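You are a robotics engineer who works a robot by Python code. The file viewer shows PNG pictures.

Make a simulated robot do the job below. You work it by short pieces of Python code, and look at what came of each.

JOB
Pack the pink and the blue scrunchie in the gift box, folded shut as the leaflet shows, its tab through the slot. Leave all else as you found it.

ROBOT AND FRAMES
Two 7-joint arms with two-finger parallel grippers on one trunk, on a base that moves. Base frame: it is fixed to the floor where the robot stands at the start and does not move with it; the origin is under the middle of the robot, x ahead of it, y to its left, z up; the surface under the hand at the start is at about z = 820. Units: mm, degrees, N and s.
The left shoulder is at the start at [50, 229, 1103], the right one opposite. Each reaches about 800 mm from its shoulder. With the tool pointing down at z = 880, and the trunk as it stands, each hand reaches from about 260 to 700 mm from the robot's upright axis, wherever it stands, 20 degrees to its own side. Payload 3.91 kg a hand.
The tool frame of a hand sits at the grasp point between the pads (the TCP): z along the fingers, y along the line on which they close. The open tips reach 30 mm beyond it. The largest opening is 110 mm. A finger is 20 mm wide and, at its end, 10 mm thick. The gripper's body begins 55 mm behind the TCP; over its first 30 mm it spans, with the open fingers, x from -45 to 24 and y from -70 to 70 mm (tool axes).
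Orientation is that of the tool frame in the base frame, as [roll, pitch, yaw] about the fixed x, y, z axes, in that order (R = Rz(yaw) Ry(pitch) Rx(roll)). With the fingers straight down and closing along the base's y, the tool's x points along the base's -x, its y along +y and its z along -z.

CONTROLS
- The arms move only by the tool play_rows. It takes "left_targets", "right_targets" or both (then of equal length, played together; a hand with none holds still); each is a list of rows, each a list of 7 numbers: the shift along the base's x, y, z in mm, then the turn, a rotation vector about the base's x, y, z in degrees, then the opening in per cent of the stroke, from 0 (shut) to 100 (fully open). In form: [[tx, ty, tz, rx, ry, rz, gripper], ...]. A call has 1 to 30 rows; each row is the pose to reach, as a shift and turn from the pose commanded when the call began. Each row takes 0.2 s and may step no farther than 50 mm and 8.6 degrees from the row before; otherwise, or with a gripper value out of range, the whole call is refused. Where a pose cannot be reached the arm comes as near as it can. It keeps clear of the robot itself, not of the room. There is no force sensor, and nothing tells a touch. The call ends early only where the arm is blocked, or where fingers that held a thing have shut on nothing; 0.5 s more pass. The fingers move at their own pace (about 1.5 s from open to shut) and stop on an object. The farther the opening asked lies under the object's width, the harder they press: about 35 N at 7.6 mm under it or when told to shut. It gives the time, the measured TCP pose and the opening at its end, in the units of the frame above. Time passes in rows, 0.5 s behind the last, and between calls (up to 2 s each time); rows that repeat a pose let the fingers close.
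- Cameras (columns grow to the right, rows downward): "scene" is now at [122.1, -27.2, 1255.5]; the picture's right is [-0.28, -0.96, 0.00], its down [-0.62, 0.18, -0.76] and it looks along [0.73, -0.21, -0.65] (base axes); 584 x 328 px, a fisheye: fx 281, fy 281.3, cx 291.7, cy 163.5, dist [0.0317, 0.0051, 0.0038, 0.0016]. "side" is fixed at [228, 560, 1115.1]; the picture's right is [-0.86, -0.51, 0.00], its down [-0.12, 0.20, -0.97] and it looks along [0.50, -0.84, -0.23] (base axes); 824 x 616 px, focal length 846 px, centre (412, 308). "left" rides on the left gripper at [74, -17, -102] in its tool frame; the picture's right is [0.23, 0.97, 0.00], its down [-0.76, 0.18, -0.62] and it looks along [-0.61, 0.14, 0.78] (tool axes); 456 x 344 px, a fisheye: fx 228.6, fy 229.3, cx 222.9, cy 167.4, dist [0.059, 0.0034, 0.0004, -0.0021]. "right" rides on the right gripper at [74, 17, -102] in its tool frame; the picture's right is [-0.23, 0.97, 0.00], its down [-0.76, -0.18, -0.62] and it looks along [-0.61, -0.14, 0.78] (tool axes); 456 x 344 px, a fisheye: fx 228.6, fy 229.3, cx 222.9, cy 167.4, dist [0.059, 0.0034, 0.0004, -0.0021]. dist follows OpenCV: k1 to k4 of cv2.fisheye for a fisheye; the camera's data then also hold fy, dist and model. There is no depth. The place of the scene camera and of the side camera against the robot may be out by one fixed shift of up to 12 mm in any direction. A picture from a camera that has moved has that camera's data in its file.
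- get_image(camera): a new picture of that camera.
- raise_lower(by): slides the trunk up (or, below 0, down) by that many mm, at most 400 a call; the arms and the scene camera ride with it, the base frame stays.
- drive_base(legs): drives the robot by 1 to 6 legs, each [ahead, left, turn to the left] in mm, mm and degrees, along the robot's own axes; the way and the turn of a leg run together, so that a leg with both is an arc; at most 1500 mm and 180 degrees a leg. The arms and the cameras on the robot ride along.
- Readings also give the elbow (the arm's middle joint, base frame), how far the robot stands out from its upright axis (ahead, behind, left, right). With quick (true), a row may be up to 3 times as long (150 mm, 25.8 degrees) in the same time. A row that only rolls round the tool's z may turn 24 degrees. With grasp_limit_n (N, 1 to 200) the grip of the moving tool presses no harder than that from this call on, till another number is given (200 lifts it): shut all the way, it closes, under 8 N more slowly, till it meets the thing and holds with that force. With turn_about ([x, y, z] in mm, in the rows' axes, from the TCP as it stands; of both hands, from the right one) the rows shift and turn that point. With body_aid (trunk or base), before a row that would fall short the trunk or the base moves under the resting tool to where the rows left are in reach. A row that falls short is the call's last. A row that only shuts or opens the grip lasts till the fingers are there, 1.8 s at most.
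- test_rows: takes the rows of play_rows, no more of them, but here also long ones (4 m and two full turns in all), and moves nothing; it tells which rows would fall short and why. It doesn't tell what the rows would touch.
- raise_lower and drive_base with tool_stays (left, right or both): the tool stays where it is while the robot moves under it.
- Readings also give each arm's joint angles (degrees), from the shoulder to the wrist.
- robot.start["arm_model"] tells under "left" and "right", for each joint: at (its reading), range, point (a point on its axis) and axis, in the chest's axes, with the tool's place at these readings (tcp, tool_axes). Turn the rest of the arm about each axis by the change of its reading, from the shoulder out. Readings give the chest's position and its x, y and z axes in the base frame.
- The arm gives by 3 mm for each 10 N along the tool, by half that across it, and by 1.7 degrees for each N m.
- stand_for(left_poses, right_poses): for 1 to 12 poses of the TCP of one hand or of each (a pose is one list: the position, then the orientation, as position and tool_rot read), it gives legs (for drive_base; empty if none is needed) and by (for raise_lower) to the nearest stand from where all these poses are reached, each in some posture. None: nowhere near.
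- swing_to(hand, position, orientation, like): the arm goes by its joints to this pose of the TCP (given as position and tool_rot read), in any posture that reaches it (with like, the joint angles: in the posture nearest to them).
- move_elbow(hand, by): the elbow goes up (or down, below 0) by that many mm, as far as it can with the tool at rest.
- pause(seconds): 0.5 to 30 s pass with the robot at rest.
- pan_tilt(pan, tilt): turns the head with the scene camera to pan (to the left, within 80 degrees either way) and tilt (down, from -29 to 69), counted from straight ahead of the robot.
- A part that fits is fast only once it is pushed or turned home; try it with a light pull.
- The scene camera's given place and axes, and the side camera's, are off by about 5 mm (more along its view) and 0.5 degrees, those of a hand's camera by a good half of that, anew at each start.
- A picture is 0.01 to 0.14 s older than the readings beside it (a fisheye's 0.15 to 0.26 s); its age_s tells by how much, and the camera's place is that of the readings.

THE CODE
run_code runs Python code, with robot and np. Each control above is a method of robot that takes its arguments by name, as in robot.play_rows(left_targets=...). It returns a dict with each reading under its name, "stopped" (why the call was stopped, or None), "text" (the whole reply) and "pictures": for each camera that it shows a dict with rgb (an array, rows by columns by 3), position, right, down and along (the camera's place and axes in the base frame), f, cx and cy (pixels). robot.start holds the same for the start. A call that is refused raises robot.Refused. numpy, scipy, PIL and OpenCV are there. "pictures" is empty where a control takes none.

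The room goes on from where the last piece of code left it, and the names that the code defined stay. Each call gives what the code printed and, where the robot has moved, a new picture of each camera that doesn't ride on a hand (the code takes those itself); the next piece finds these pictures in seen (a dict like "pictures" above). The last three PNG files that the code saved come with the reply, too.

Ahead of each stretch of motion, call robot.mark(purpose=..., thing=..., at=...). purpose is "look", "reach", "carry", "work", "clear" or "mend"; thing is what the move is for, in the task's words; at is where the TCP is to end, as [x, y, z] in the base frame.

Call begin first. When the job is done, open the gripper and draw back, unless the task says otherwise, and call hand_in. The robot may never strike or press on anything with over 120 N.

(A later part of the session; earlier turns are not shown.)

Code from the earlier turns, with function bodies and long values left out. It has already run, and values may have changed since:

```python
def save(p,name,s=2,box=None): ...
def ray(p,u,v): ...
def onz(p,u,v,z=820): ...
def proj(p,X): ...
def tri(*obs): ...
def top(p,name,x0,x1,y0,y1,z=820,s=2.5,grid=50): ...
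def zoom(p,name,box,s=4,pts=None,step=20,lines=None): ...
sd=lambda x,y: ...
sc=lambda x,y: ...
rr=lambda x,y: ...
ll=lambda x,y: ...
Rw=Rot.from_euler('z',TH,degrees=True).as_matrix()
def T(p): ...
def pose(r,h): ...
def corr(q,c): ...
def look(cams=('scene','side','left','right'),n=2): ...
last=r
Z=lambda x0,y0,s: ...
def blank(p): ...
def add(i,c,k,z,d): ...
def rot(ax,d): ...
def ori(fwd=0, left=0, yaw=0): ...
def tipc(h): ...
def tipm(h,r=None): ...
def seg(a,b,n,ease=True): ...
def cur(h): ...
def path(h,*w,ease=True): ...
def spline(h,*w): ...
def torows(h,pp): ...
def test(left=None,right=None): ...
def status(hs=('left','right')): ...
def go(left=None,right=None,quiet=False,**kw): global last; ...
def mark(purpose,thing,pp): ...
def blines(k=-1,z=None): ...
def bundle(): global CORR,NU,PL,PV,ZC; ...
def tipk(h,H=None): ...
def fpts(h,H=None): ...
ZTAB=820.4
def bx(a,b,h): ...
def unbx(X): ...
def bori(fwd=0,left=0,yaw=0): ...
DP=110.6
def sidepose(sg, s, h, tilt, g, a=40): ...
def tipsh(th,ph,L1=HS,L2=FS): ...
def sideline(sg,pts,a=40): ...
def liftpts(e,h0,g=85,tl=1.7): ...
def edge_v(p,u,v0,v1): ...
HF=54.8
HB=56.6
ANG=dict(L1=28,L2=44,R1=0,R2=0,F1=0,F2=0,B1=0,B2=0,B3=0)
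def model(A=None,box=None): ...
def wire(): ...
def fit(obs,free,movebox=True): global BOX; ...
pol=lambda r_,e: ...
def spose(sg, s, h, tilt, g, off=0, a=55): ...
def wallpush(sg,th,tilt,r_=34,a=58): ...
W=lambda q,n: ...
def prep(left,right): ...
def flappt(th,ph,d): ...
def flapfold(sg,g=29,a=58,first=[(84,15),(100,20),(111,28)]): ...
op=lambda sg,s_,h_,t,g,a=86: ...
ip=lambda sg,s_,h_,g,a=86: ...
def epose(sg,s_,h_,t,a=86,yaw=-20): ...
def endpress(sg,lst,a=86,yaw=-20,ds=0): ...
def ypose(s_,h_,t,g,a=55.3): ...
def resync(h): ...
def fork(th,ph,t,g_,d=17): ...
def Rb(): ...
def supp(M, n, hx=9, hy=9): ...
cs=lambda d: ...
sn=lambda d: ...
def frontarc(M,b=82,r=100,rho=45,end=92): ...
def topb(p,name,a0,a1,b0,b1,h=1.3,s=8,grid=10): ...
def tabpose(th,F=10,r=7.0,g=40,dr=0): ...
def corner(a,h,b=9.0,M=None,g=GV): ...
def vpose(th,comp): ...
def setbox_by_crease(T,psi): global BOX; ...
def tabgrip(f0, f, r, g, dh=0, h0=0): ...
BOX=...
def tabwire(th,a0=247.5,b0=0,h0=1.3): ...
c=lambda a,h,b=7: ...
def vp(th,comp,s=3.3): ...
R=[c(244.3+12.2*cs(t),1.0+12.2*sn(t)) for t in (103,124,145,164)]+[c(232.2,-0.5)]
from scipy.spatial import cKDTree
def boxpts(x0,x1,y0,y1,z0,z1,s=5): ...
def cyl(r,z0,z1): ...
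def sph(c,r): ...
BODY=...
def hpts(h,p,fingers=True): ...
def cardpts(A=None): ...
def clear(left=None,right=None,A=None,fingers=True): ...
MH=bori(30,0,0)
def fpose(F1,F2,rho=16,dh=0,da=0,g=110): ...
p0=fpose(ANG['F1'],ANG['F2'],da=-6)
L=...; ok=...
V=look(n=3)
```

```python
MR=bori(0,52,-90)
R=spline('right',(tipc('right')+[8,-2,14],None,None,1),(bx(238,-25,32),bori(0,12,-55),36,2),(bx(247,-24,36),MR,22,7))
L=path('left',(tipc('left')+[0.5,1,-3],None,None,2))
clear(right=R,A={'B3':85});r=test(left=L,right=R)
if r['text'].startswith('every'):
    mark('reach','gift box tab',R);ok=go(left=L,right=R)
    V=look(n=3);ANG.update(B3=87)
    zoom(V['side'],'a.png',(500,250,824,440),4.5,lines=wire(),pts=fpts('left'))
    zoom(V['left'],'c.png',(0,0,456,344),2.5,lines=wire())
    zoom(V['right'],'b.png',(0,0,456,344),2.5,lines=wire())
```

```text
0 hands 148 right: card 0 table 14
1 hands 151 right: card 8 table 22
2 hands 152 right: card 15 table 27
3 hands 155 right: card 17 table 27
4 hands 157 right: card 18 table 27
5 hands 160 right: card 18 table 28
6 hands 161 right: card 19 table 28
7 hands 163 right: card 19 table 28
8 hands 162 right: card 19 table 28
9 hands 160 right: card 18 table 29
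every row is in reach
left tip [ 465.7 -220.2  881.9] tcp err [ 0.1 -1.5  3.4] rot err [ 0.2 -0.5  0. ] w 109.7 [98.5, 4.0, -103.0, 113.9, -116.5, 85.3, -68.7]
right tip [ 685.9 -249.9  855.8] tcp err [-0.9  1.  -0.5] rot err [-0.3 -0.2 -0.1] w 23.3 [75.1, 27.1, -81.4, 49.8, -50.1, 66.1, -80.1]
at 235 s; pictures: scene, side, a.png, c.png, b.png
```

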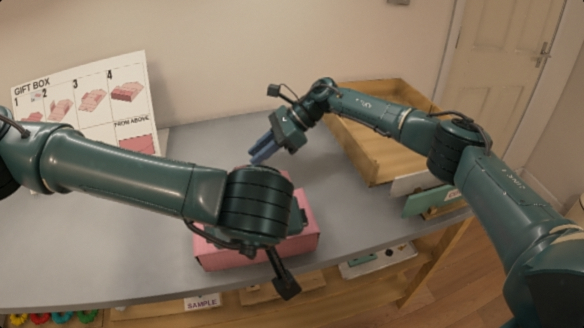

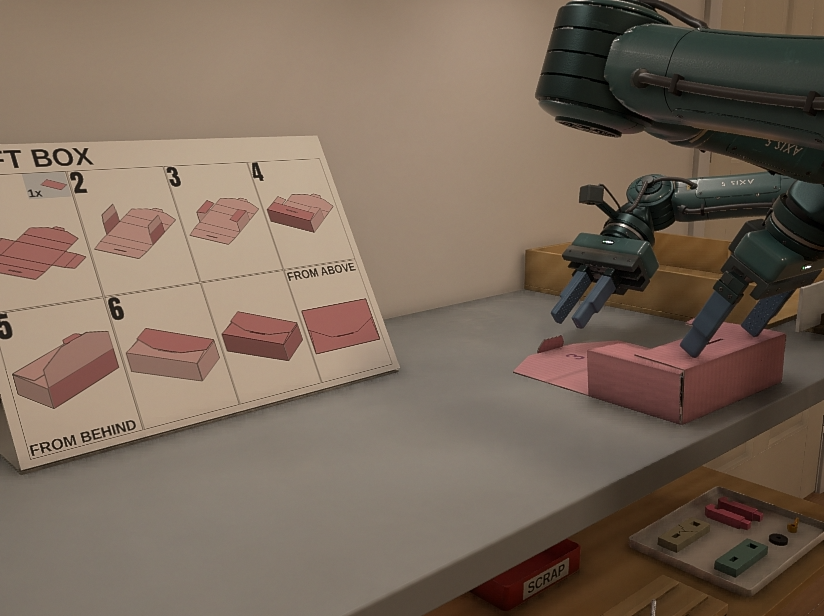

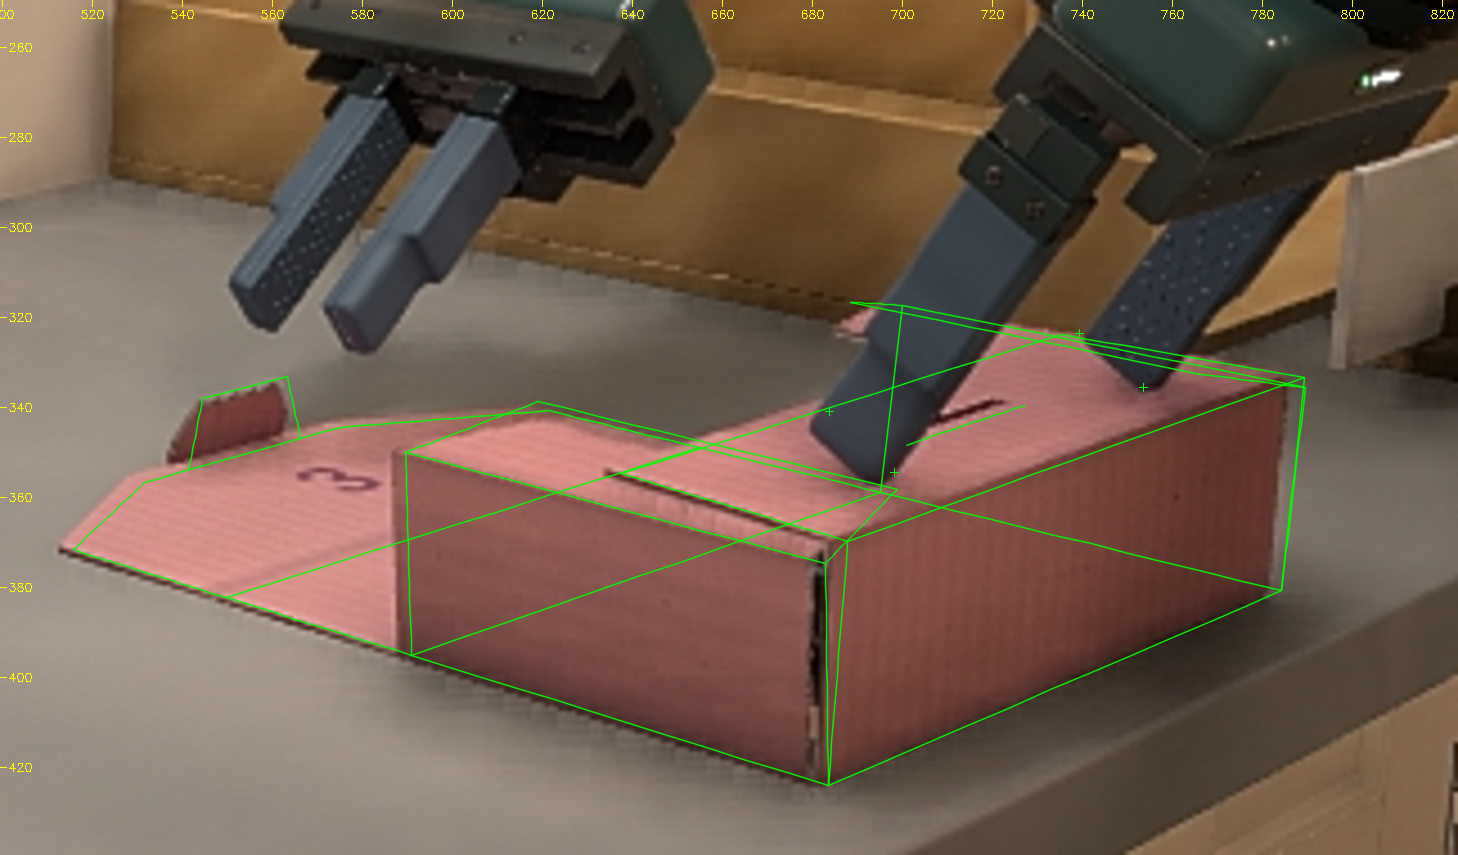

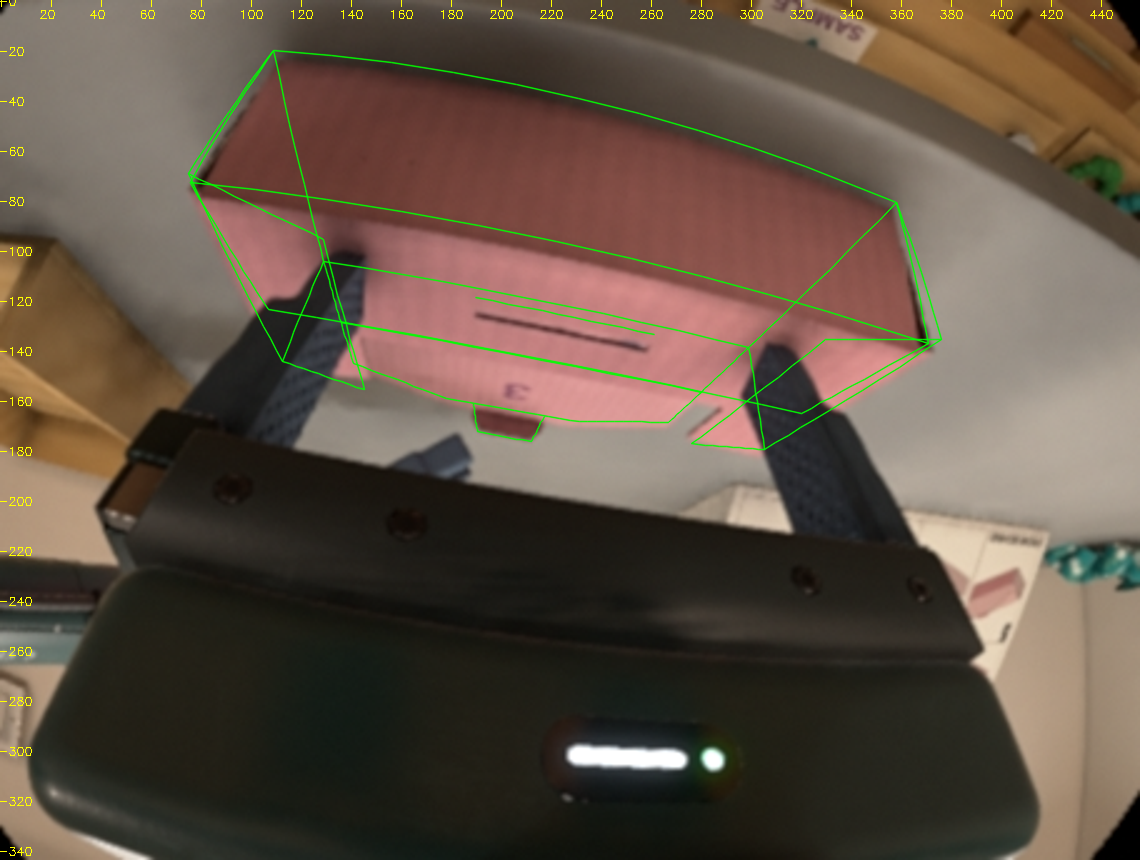

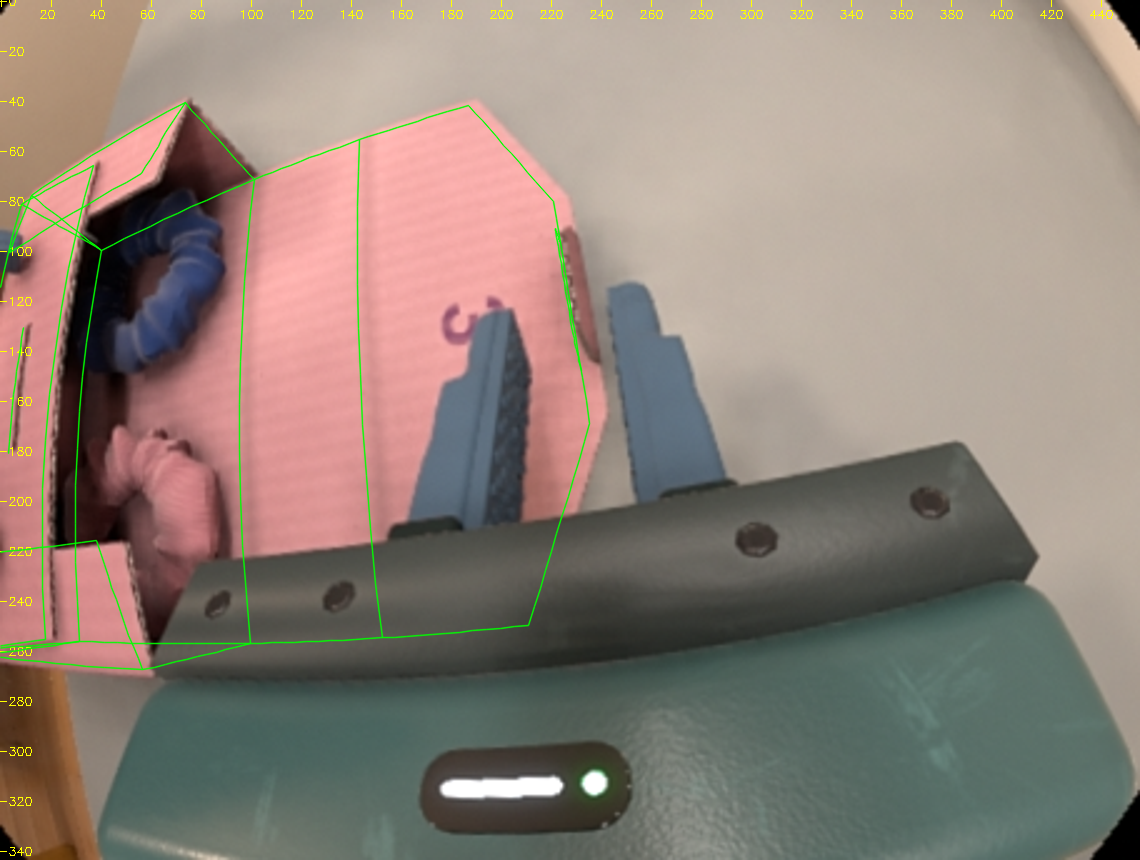

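```python
fit([(V['side'],Z(500,250,4.5),{'Lid_l':(58,549),'B_bl':(398,651),'B_fl':(815,781),'Lw_b':(392,449),'Lw_f':(811,561),'Fw_l':(828,541),'Fw_r':(1289,378),'B_fr':(1267,589),'F_l':(604,471),'Lf_b':(530,418)}),
(V['right'],Z(0,0,2.5),{'Lid_l':(478,99),'Le_l':(569,196),'Le_r':(608,412),'B_bl':(258,176),'Lw_b':(191,99),'Lf_b':(160,183),'Rf_b':(130,543)}),
(V['left'],Z(0,0,2.5),{'B_fr':(279,56),'B_fl':(893,206),'s_r':(474,315),'s_l':(649,350),'Fw_r':(198,189),'Fw_l':(924,346)})],['L1','L2','R2','F1','F2'],True)
topb(V['right'],'b.png',220,280,-60,70,h=1.3,s=10)
topb(V['right'],'a.png',220,280,-60,70,h=18.7,s=10)
print(unbx(tipk('right')[0]),unbx(tipc('right')),unbx(tipm('right')),unbx(V['right']['position']))
```

```text
[ 444.3 -218.3   -1.7] {'L1': 84.0, 'L2': 95.6, 'R1': 87.3, 'R2': 95.3, 'F1': 89.9, 'F2': 85.8, 'B1': 0.0, 'B2': 0.0, 'B3': 87.0}
{'0Lid_l': (0.4, -0.4), '0B_bl': (-0.3, 0.2), '0B_fl': (-0.8, 0.1), '0Lw_b': (0.6, -0.3), '0Lw_f': (0.3, -0.8), '0Fw_l': (0.6, -0.7), '0Fw_r': (-0.3, -0.8), '0B_fr': (-0.6, -0.4), '0F_l': (0.8, -4.3), '0Lf_b': (-0.8, 1.0), '1Lid_l': (-0.8, 1.0), '1Le_l': (-2.8, 0.1), '1Le_r': (-3.0, 2.2), '1B_bl': (1.0, -0.4), '1Lw_b': (-0.2, 0.2), '1Lf_b': (-0.6, -0.8), '1Rf_b': (0.1, -3.2), '2B_fr': (-0.4, 1.7), '2B_fl': (-0.5, 1.4), '2s_r': (0.6, -1.5), '2s_l': (1.3, -1.1), '2Fw_r': (-0.4, 1.3), '2Fw_l': (-0.8, 1.2)}
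[243.14334178 -24.63870661  35.40674073] [243.25285664 -25.15570464  36.        ] [242.45701707 -24.27261319  35.40688392] [258.5528196  -83.6715331  175.98740199]
at 235 s; pictures: b.png, a.png
```

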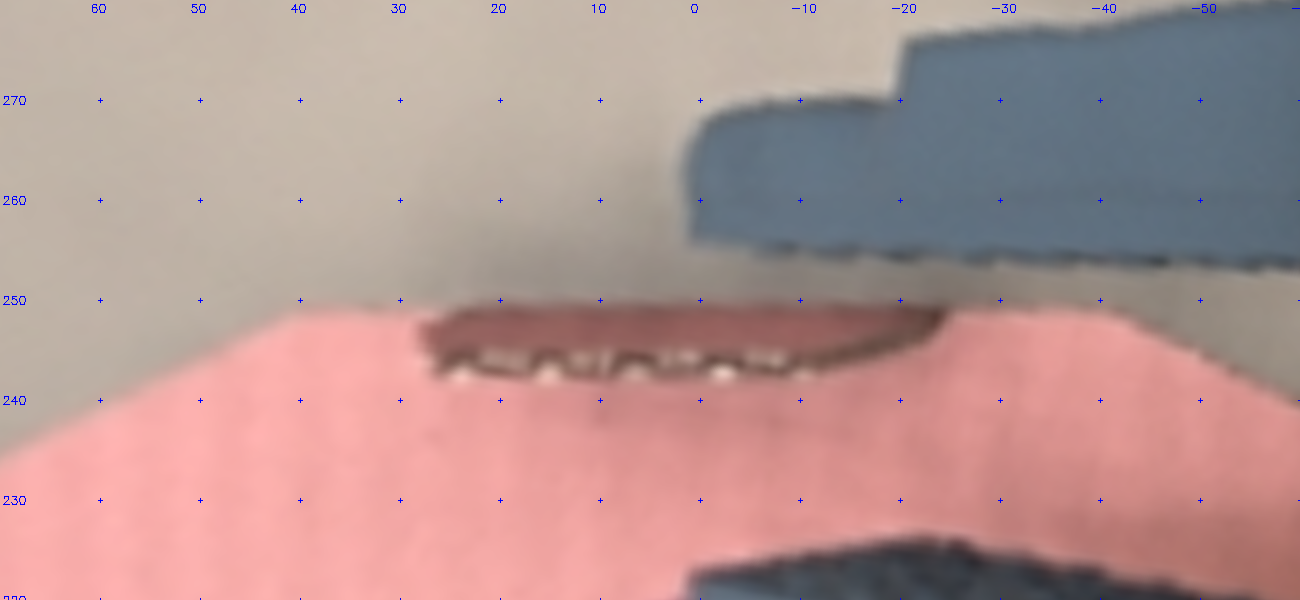

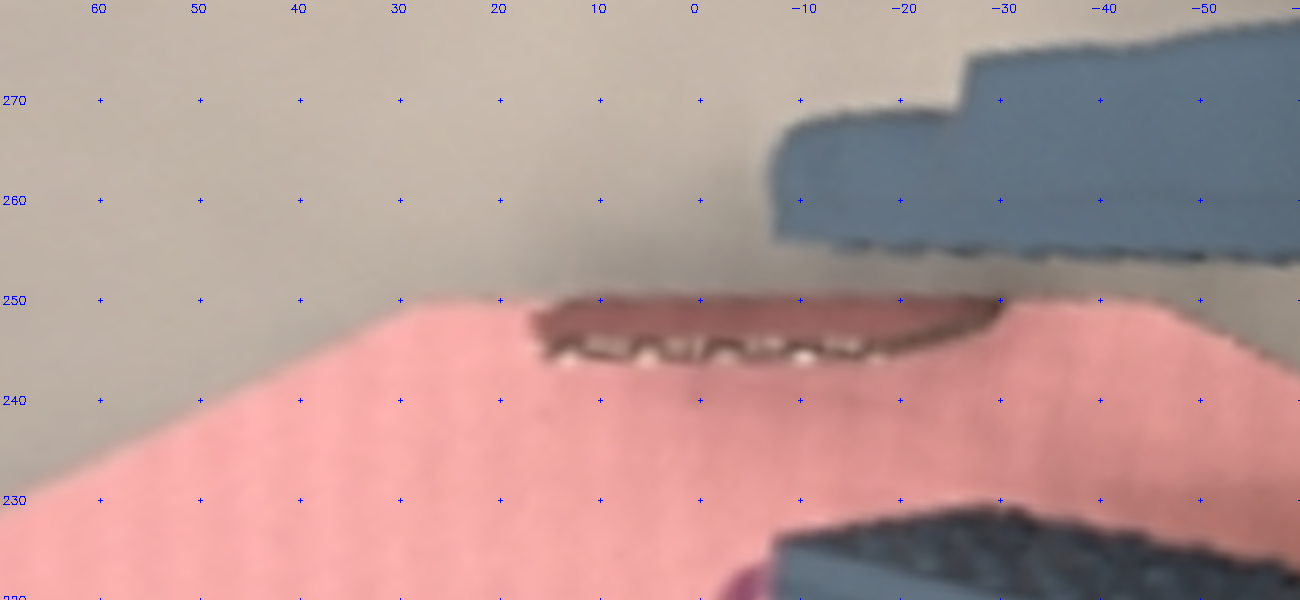

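```python
ANG.update(F2=90,B3=100);LC=80.5
def rotb(d): return Rb()@rot('y',-d)@Rb().T
MR=bori(0,52,-90);MG=rotb(5)@MR;G=bx(247.8,-5,11.5)
def lift(be,g=0):
    H=bx(DP,0,.8);return (H+rotb(be)@(G-H),rotb(be)@MG,g)
R0_=path('right',(bx(247,-12,22),MG,20,2),(G,MG,18,2))
RL=[lift(b) for b in np.linspace(0,60,9)[1:]]
clear(right=RL,A=[{'B1':b} for b in np.linspace(0,60,9)[1:]],fingers=False)
r=test(right=R0_+RL)
if r['text'].startswith('every'):
    mark('reach','gift box tab',R0_);ok=go(right=R0_+[lift(0)],grasp_limit_n=15)
    if ok:
        mark('work','gift box back wall',RL);ok=go(right=RL[:3])
    V=look(n=3);ANG.update(B1=22.5);status()
    zoom(V['side'],'a.png',(500,250,824,440),4.5,lines=wire(),pts=fpts('left'))
    zoom(V['left'],'c.png',(0,0,456,344),2.5,lines=wire())
    zoom(V['right'],'b.png',(0,0,456,344),2.5,lines=wire())
```

```text
0 hands 172 right: card 28 table 42
1 hands 158 right: card 28 table 57
2 hands 143 right: card 28 table 66
3 hands 127 right: card 28 table 73
4 hands 111 right: card 28 table 78
5 hands 91 right: card 28 table 82
6 hands 68 right: card 28 table 85
7 hands 46 right: card 28 table 87
every row is in reach
right tip [ 690.9 -230.1  833.2] tcp err [-1.   0.8  1.4] rot err [-0.3 -0.3  0.1] w 0.8 [72.2, 25.4, -80.9, 50.4, -52.0, 60.0, -84.2]
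right tip [ 677.9 -229.6  883.2] tcp err [ 0.3  0.9 -0.5] rot err [-0.  -0.4 -0.4] w 0.8 [73.8, 39.2, -82.9, 78.8, -61.9, 37.8, -83.4]
left tip [ 465.3 -220.   882. ] tcp err [-0.3 -1.2  3.5] rot err [-0.  -0.5 -0.1] w 109.7 [98.5, 4.1, -103.0, 114.0, -116.3, 85.4, -68.7]
right tip [ 677.9 -229.6  883.2] tcp err [ 0.3  0.9 -0.5] rot err [-0.  -0.4 -0.4] w 0.8 [73.8, 39.2, -82.9, 78.8, -61.9, 37.8, -83.4]
at 238 s; pictures: scene, side, a.png, c.png, b.png
```

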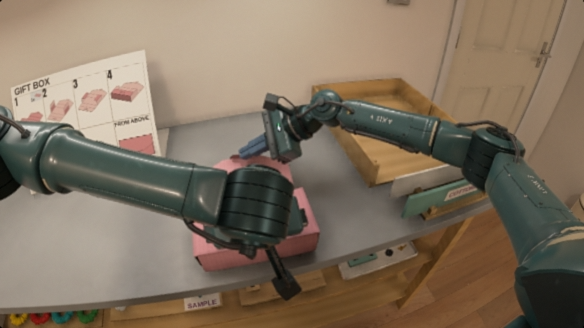

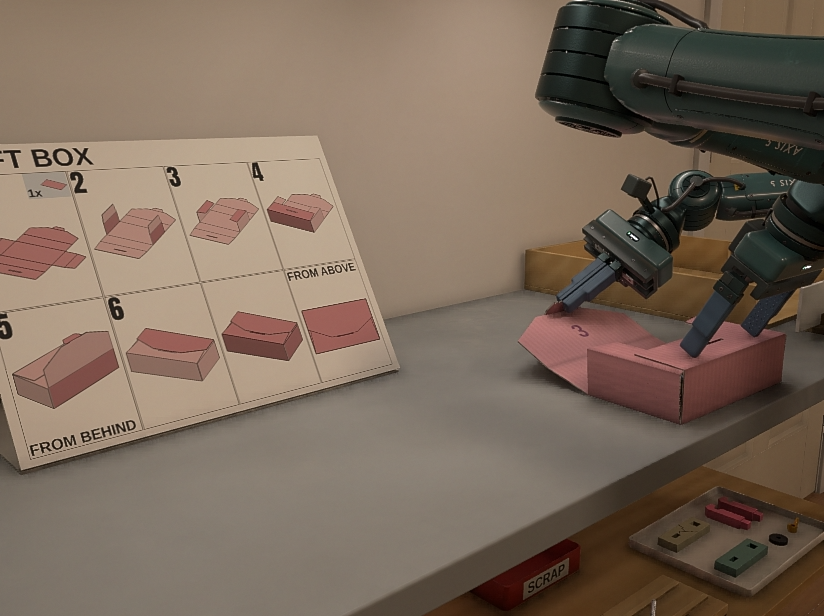

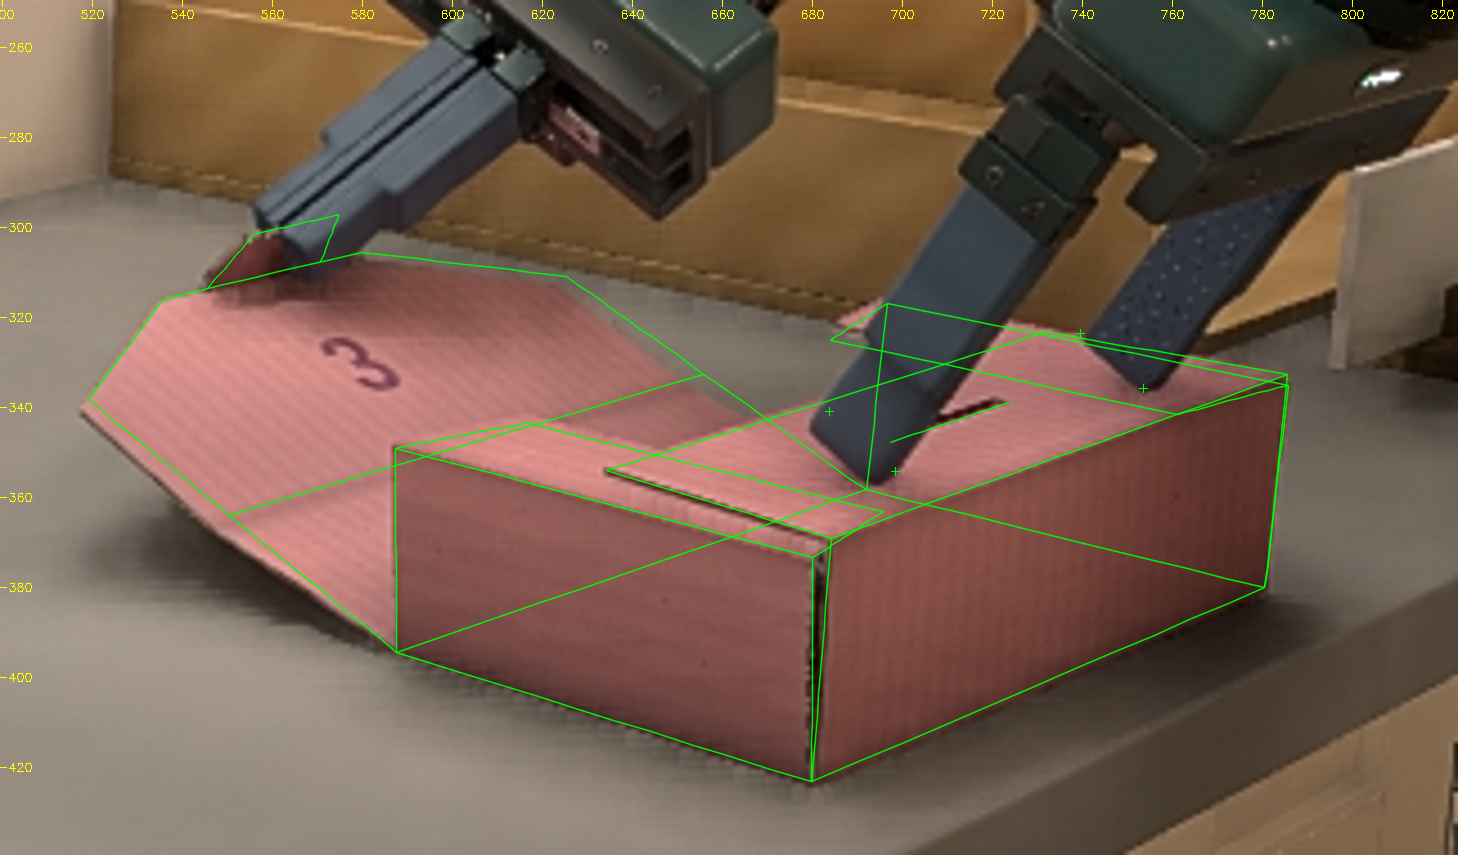

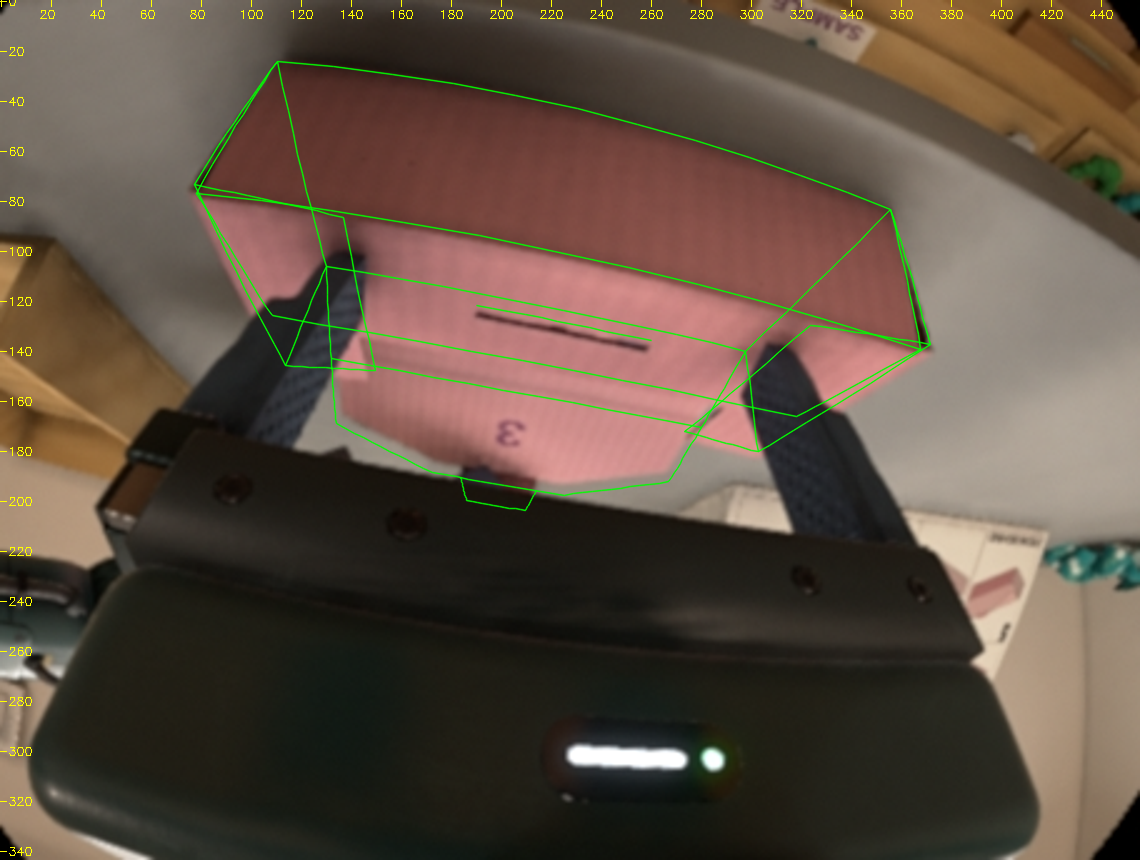

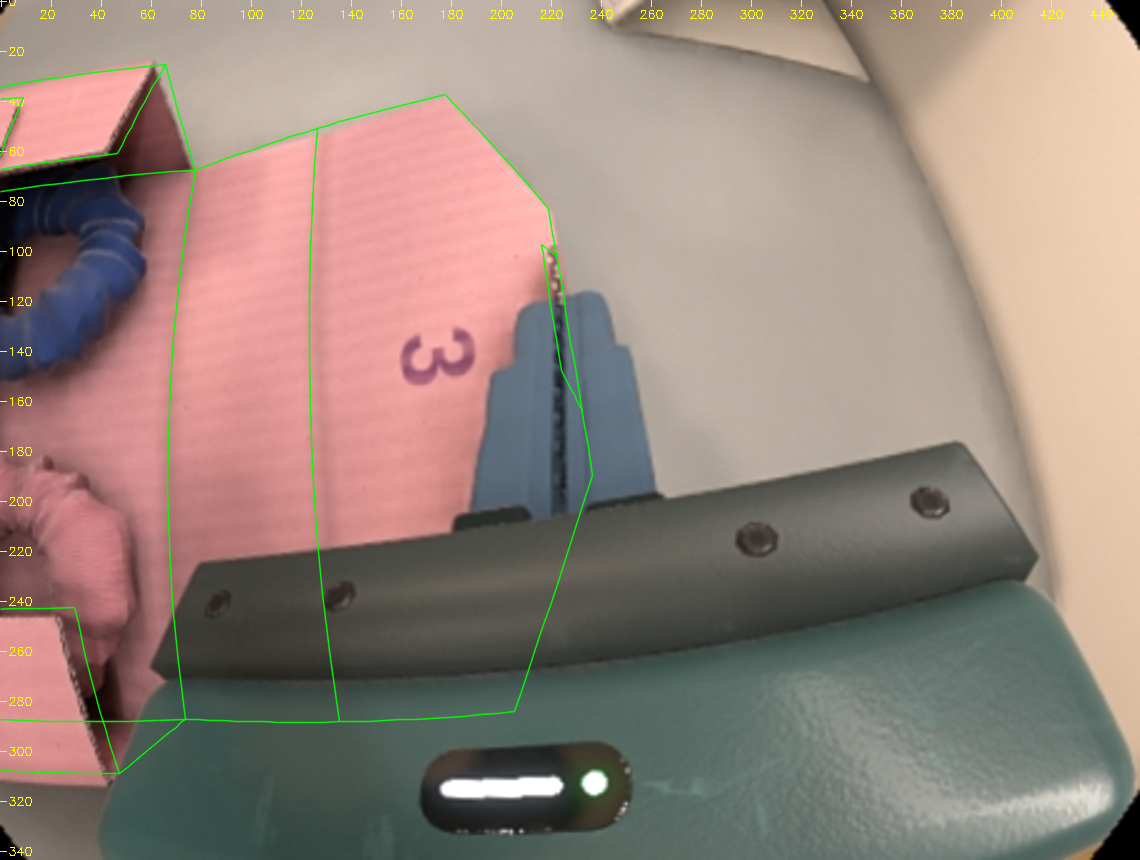

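```python
RL2=[(lift(b)[0],lift(o)[1],0) for b,o in zip(np.linspace(22.5,66,6)[1:],np.linspace(22.5,62,6)[1:])]
mark('work','gift box back wall',RL2);ok=go(right=RL2)
Vm=look(('side',));ANG.update(B1=66);zoom(Vm['side'],'b.png',(500,200,824,440),4,lines=wire())
if ok:
    R=path('right',(None,None,16,1));mark('clear','gift box tab',R);ok=go(right=R)
V=look(n=3);ANG.update(B1=28,B2=2);status()
zoom(V['side'],'a.png',(500,200,824,440),4,lines=wire(),pts=fpts('left'))
zoom(V['right'],'c.png',(0,0,456,344),2.5,lines=wire())
print(Rw.T@np.array(last['right_elbow']))
```

```text
right tip [ 599.9 -227.9  950.3] tcp err [-1.   0.3 -0.5] rot err [-0.2  0.1 -0.5] w 0.8 [61.9, 55.3, -75.3, 114.9, -132.9, 14.1, -45.7]
right tip [ 600.5 -226.   950.1] tcp err [-0.3  2.2 -0.6] rot err [-0.3  0.1 -0.1] w 15.8 [62.8, 55.3, -76.5, 114.6, -131.8, 13.4, -46.5]
left tip [ 466.1 -220.   881.8] tcp err [ 0.5 -1.3  3.3] rot err [-0.  -0.6  0.1] w 109.7 [98.5, 4.0, -103.0, 113.9, -116.4, 85.4, -68.6]
right tip [ 600.5 -226.   950.1] tcp err [-0.3  2.2 -0.6] rot err [-0.3  0.1 -0.1] w 15.8 [62.8, 55.3, -76.5, 114.6, -131.8, 13.4, -46.5]
[ 296.11601595 -639.29864312 1019.8       ]
at 240 s; pictures: scene, side, b.png, a.png, c.png
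```

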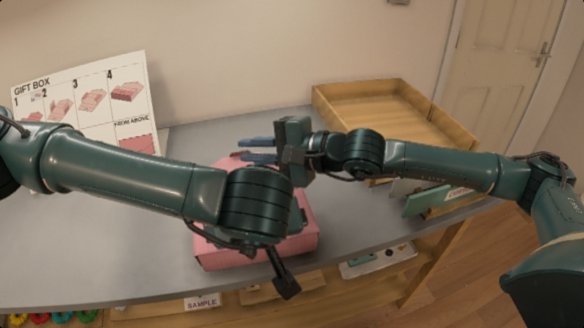

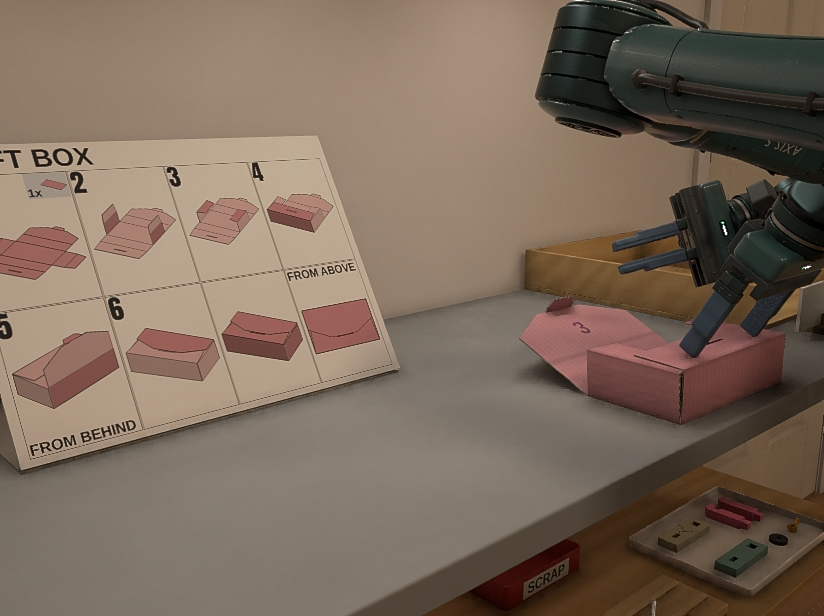

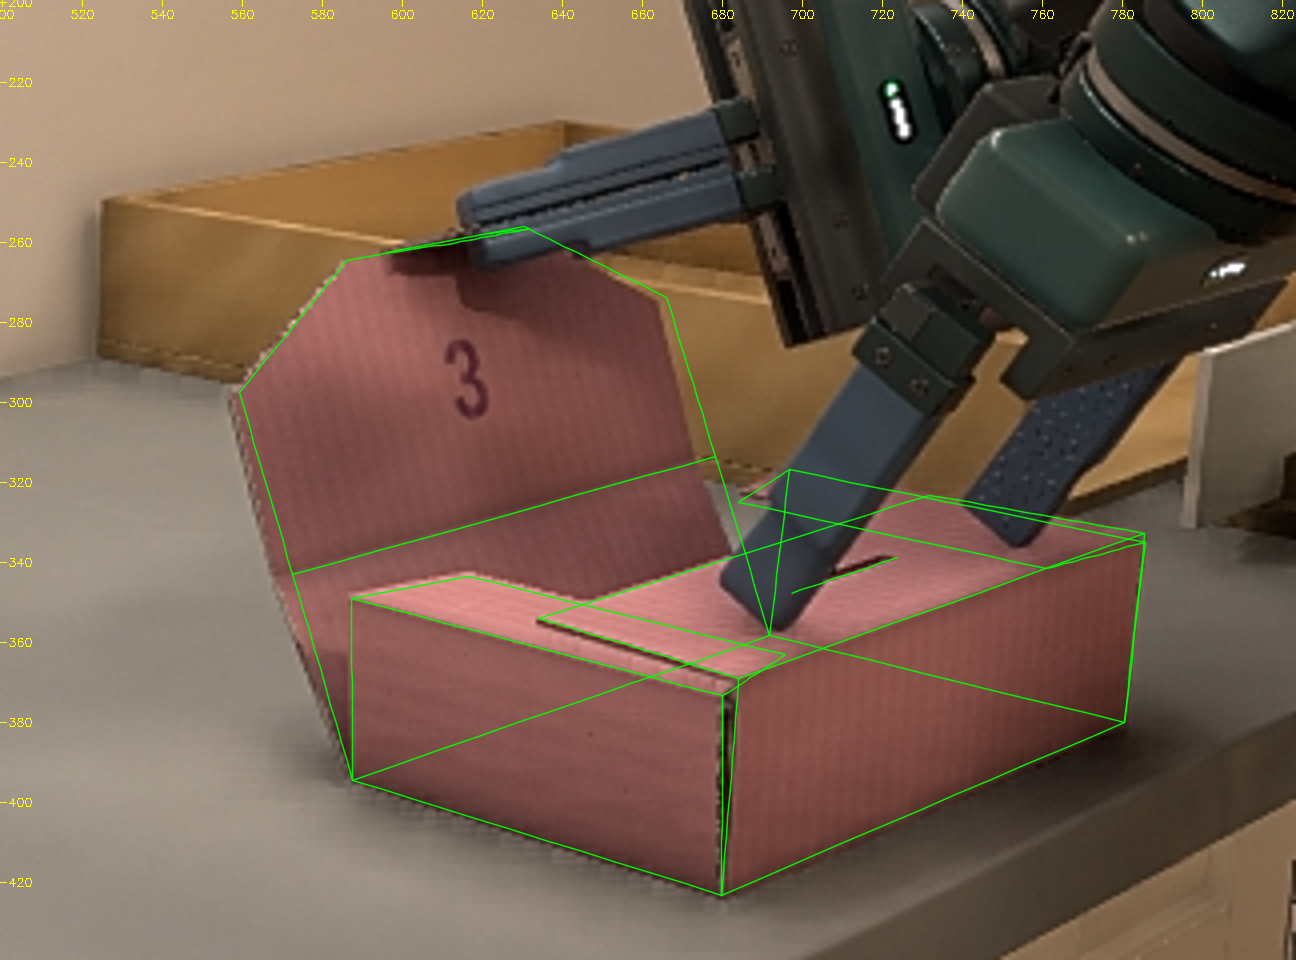

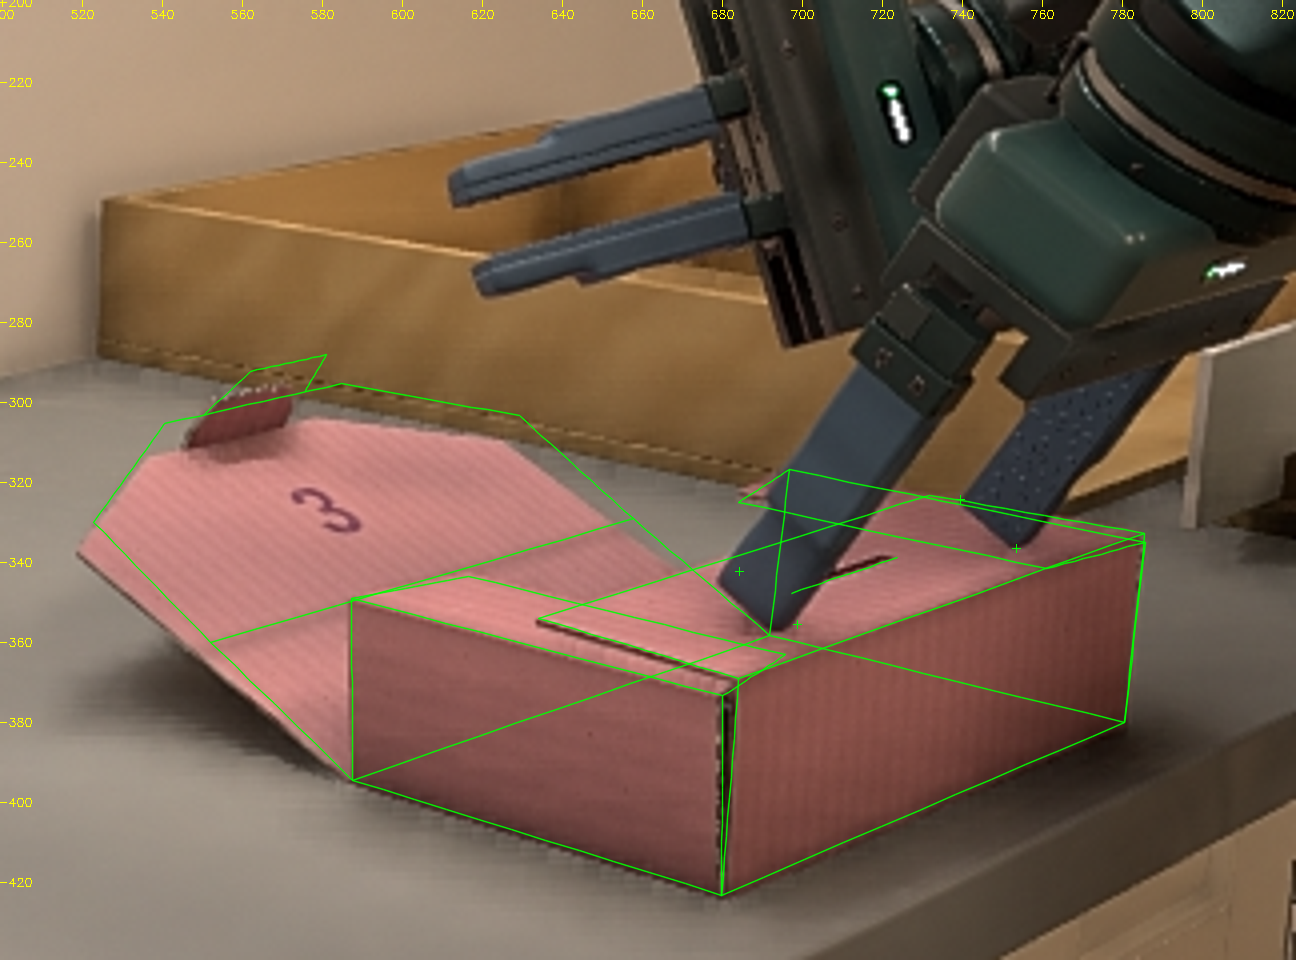

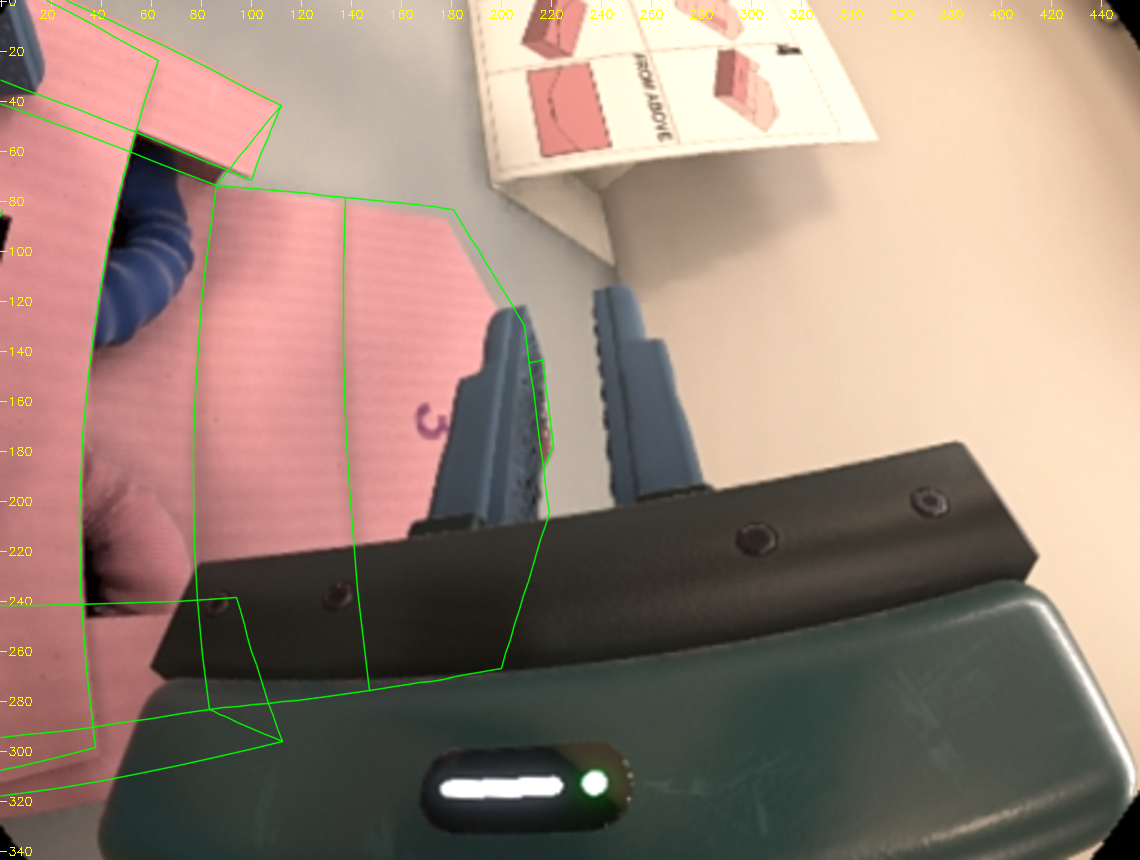

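```python
ANG.update(B1=23,B2=1.5)
MP=rot('z',BOX[2]+8)@ori(0,55,-90)
CN=-9.5*MP[:,0]-9.0*MP[:,1];print(Rb().T@CN)
def bpose(B1,B2,rho=50,b=-70,off=0,da=0,dh=0):
    la=B1+B2;k=np.array([DP+HB*cs(B1),HB*sn(B1)+.8]);d=np.array([cs(la),sn(la)]);n=np.array([sn(la),-cs(la)]);C=k+rho*d+(.9+off)*n
    return (bx(C[0]+da,b,C[1]+dh)-CN,MP,0)
R=spline('right',(bx(180,-85,100),rotb(36)@MR,0,4),(bx(203,-124,45),rotb(6)@MP,0,4),(bx(208,-116,14),MP,0,2),(bx(212,-88,13),MP,0,2))
R2=[bpose(*t) for t in [(32,3,50,-85,28),(45,7,50,-78,24),(59,10,50,-72,15),(72,13,50,-70,4),(84,16,50,-70,0),(91,22,50,-70,0)]]
print([unbx(p[0]).round() for p in R2])
clear(right=R)
r=test(right=R+R2+[bpose(91,55),bpose(91,89)])
```

```text
[-8.15406171 -6.64850499 -7.78194442]
[array([224., -78.,  44.]), array([209., -71.,  73.]), array([181., -65.,  98.]), array([145., -63., 112.]), array([117., -63., 114.]), array([ 99., -63., 112.])]
0 hands 53 right: card 43 table 95
1 hands 70 right: card 46 table 96
2 hands 90 right: card 60 table 94
3 hands 109 right: card 54 table 88
4 hands 128 right: card 42 table 78
5 hands 148 right: card 31 table 64
6 hands 164 right: card 25 table 50
7 hands 173 right: card 19 table 36
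8 hands 175 right: card 16 table 18
9 hands 174 right: card 19 table 6
10 hands 166 right: card 12 table 5
11 hands 160 right: card 6 table 5
every row is in reach
at 240 s; pictures: scene, side
```

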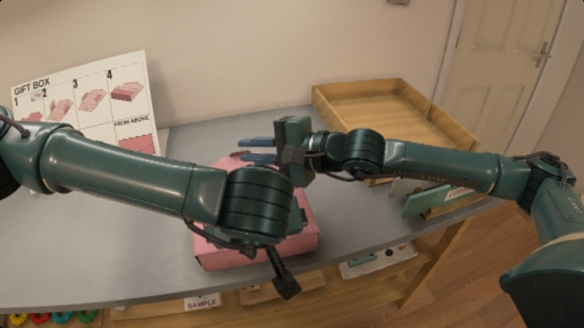

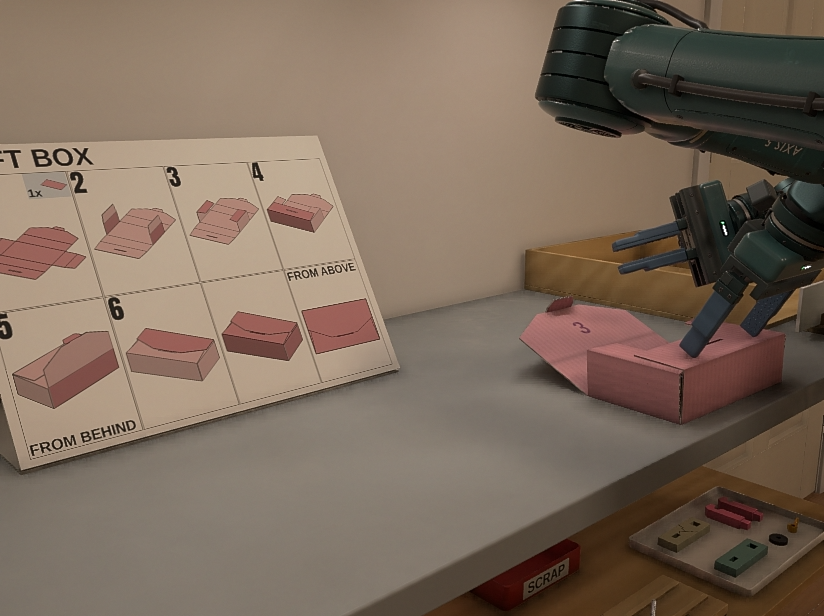

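```python
R2=[(bx(DP+r*cs(p),b,r*sn(p)),MP,0) for p,r,b in [(20,99,-84),(37,99,-78),(54,102,-72),(71,107,-67)]]+[bpose(84,16,48),bpose(91,22,48)]
mark('reach','gift box lid',R);ok=go(right=R,grasp_limit_n=200)
if ok:
    mark('work','gift box back wall',R2);ok=go(right=R2)
V=look(n=3);ANG.update(B1=90,B2=23);status()
zoom(V['side'],'a.png',(500,200,824,440),4,lines=wire(),pts=fpts('left'))
zoom(V['right'],'c.png',(0,0,456,344),2.5,lines=wire())
zoom(V['left'],'b.png',(0,0,456,344),2.5,lines=wire())
print(Rw.T@np.array(last['right_elbow']))
```

```text
right tip [ 652.9 -310.9  832.8] tcp err [-0.7  1.9 -0.4] rot err [-0.4 -0.3  0.2] w 0.2 [72.9, 32.1, -84.0, 46.1, -42.0, 76.3, -95.8]
right tip [ 543.6 -284.3  932.6] tcp err [1.1 0.4 2.6] rot err [-0.2 -0.4 -0.3] w 0.2 [81.6, 54.6, -86.3, 93.5, -44.4, 61.1, -71.7]
left tip [ 462.3 -218.2  882.1] tcp err [-3.1 -0.2  3.7] rot err [ 1.3 -0.1  0.6] w 110.1 [98.8, 3.4, -102.7, 113.6, -114.9, 86.6, -68.6]
right tip [ 543.6 -284.3  932.6] tcp err [1.1 0.4 2.6] rot err [-0.2 -0.4 -0.3] w 0.2 [81.6, 54.6, -86.3, 93.5, -44.4, 61.1, -71.7]
[ 318.96888471 -633.33908026 1076.        ]
at 245 s; pictures: scene, side, a.png, c.png, b.png
```

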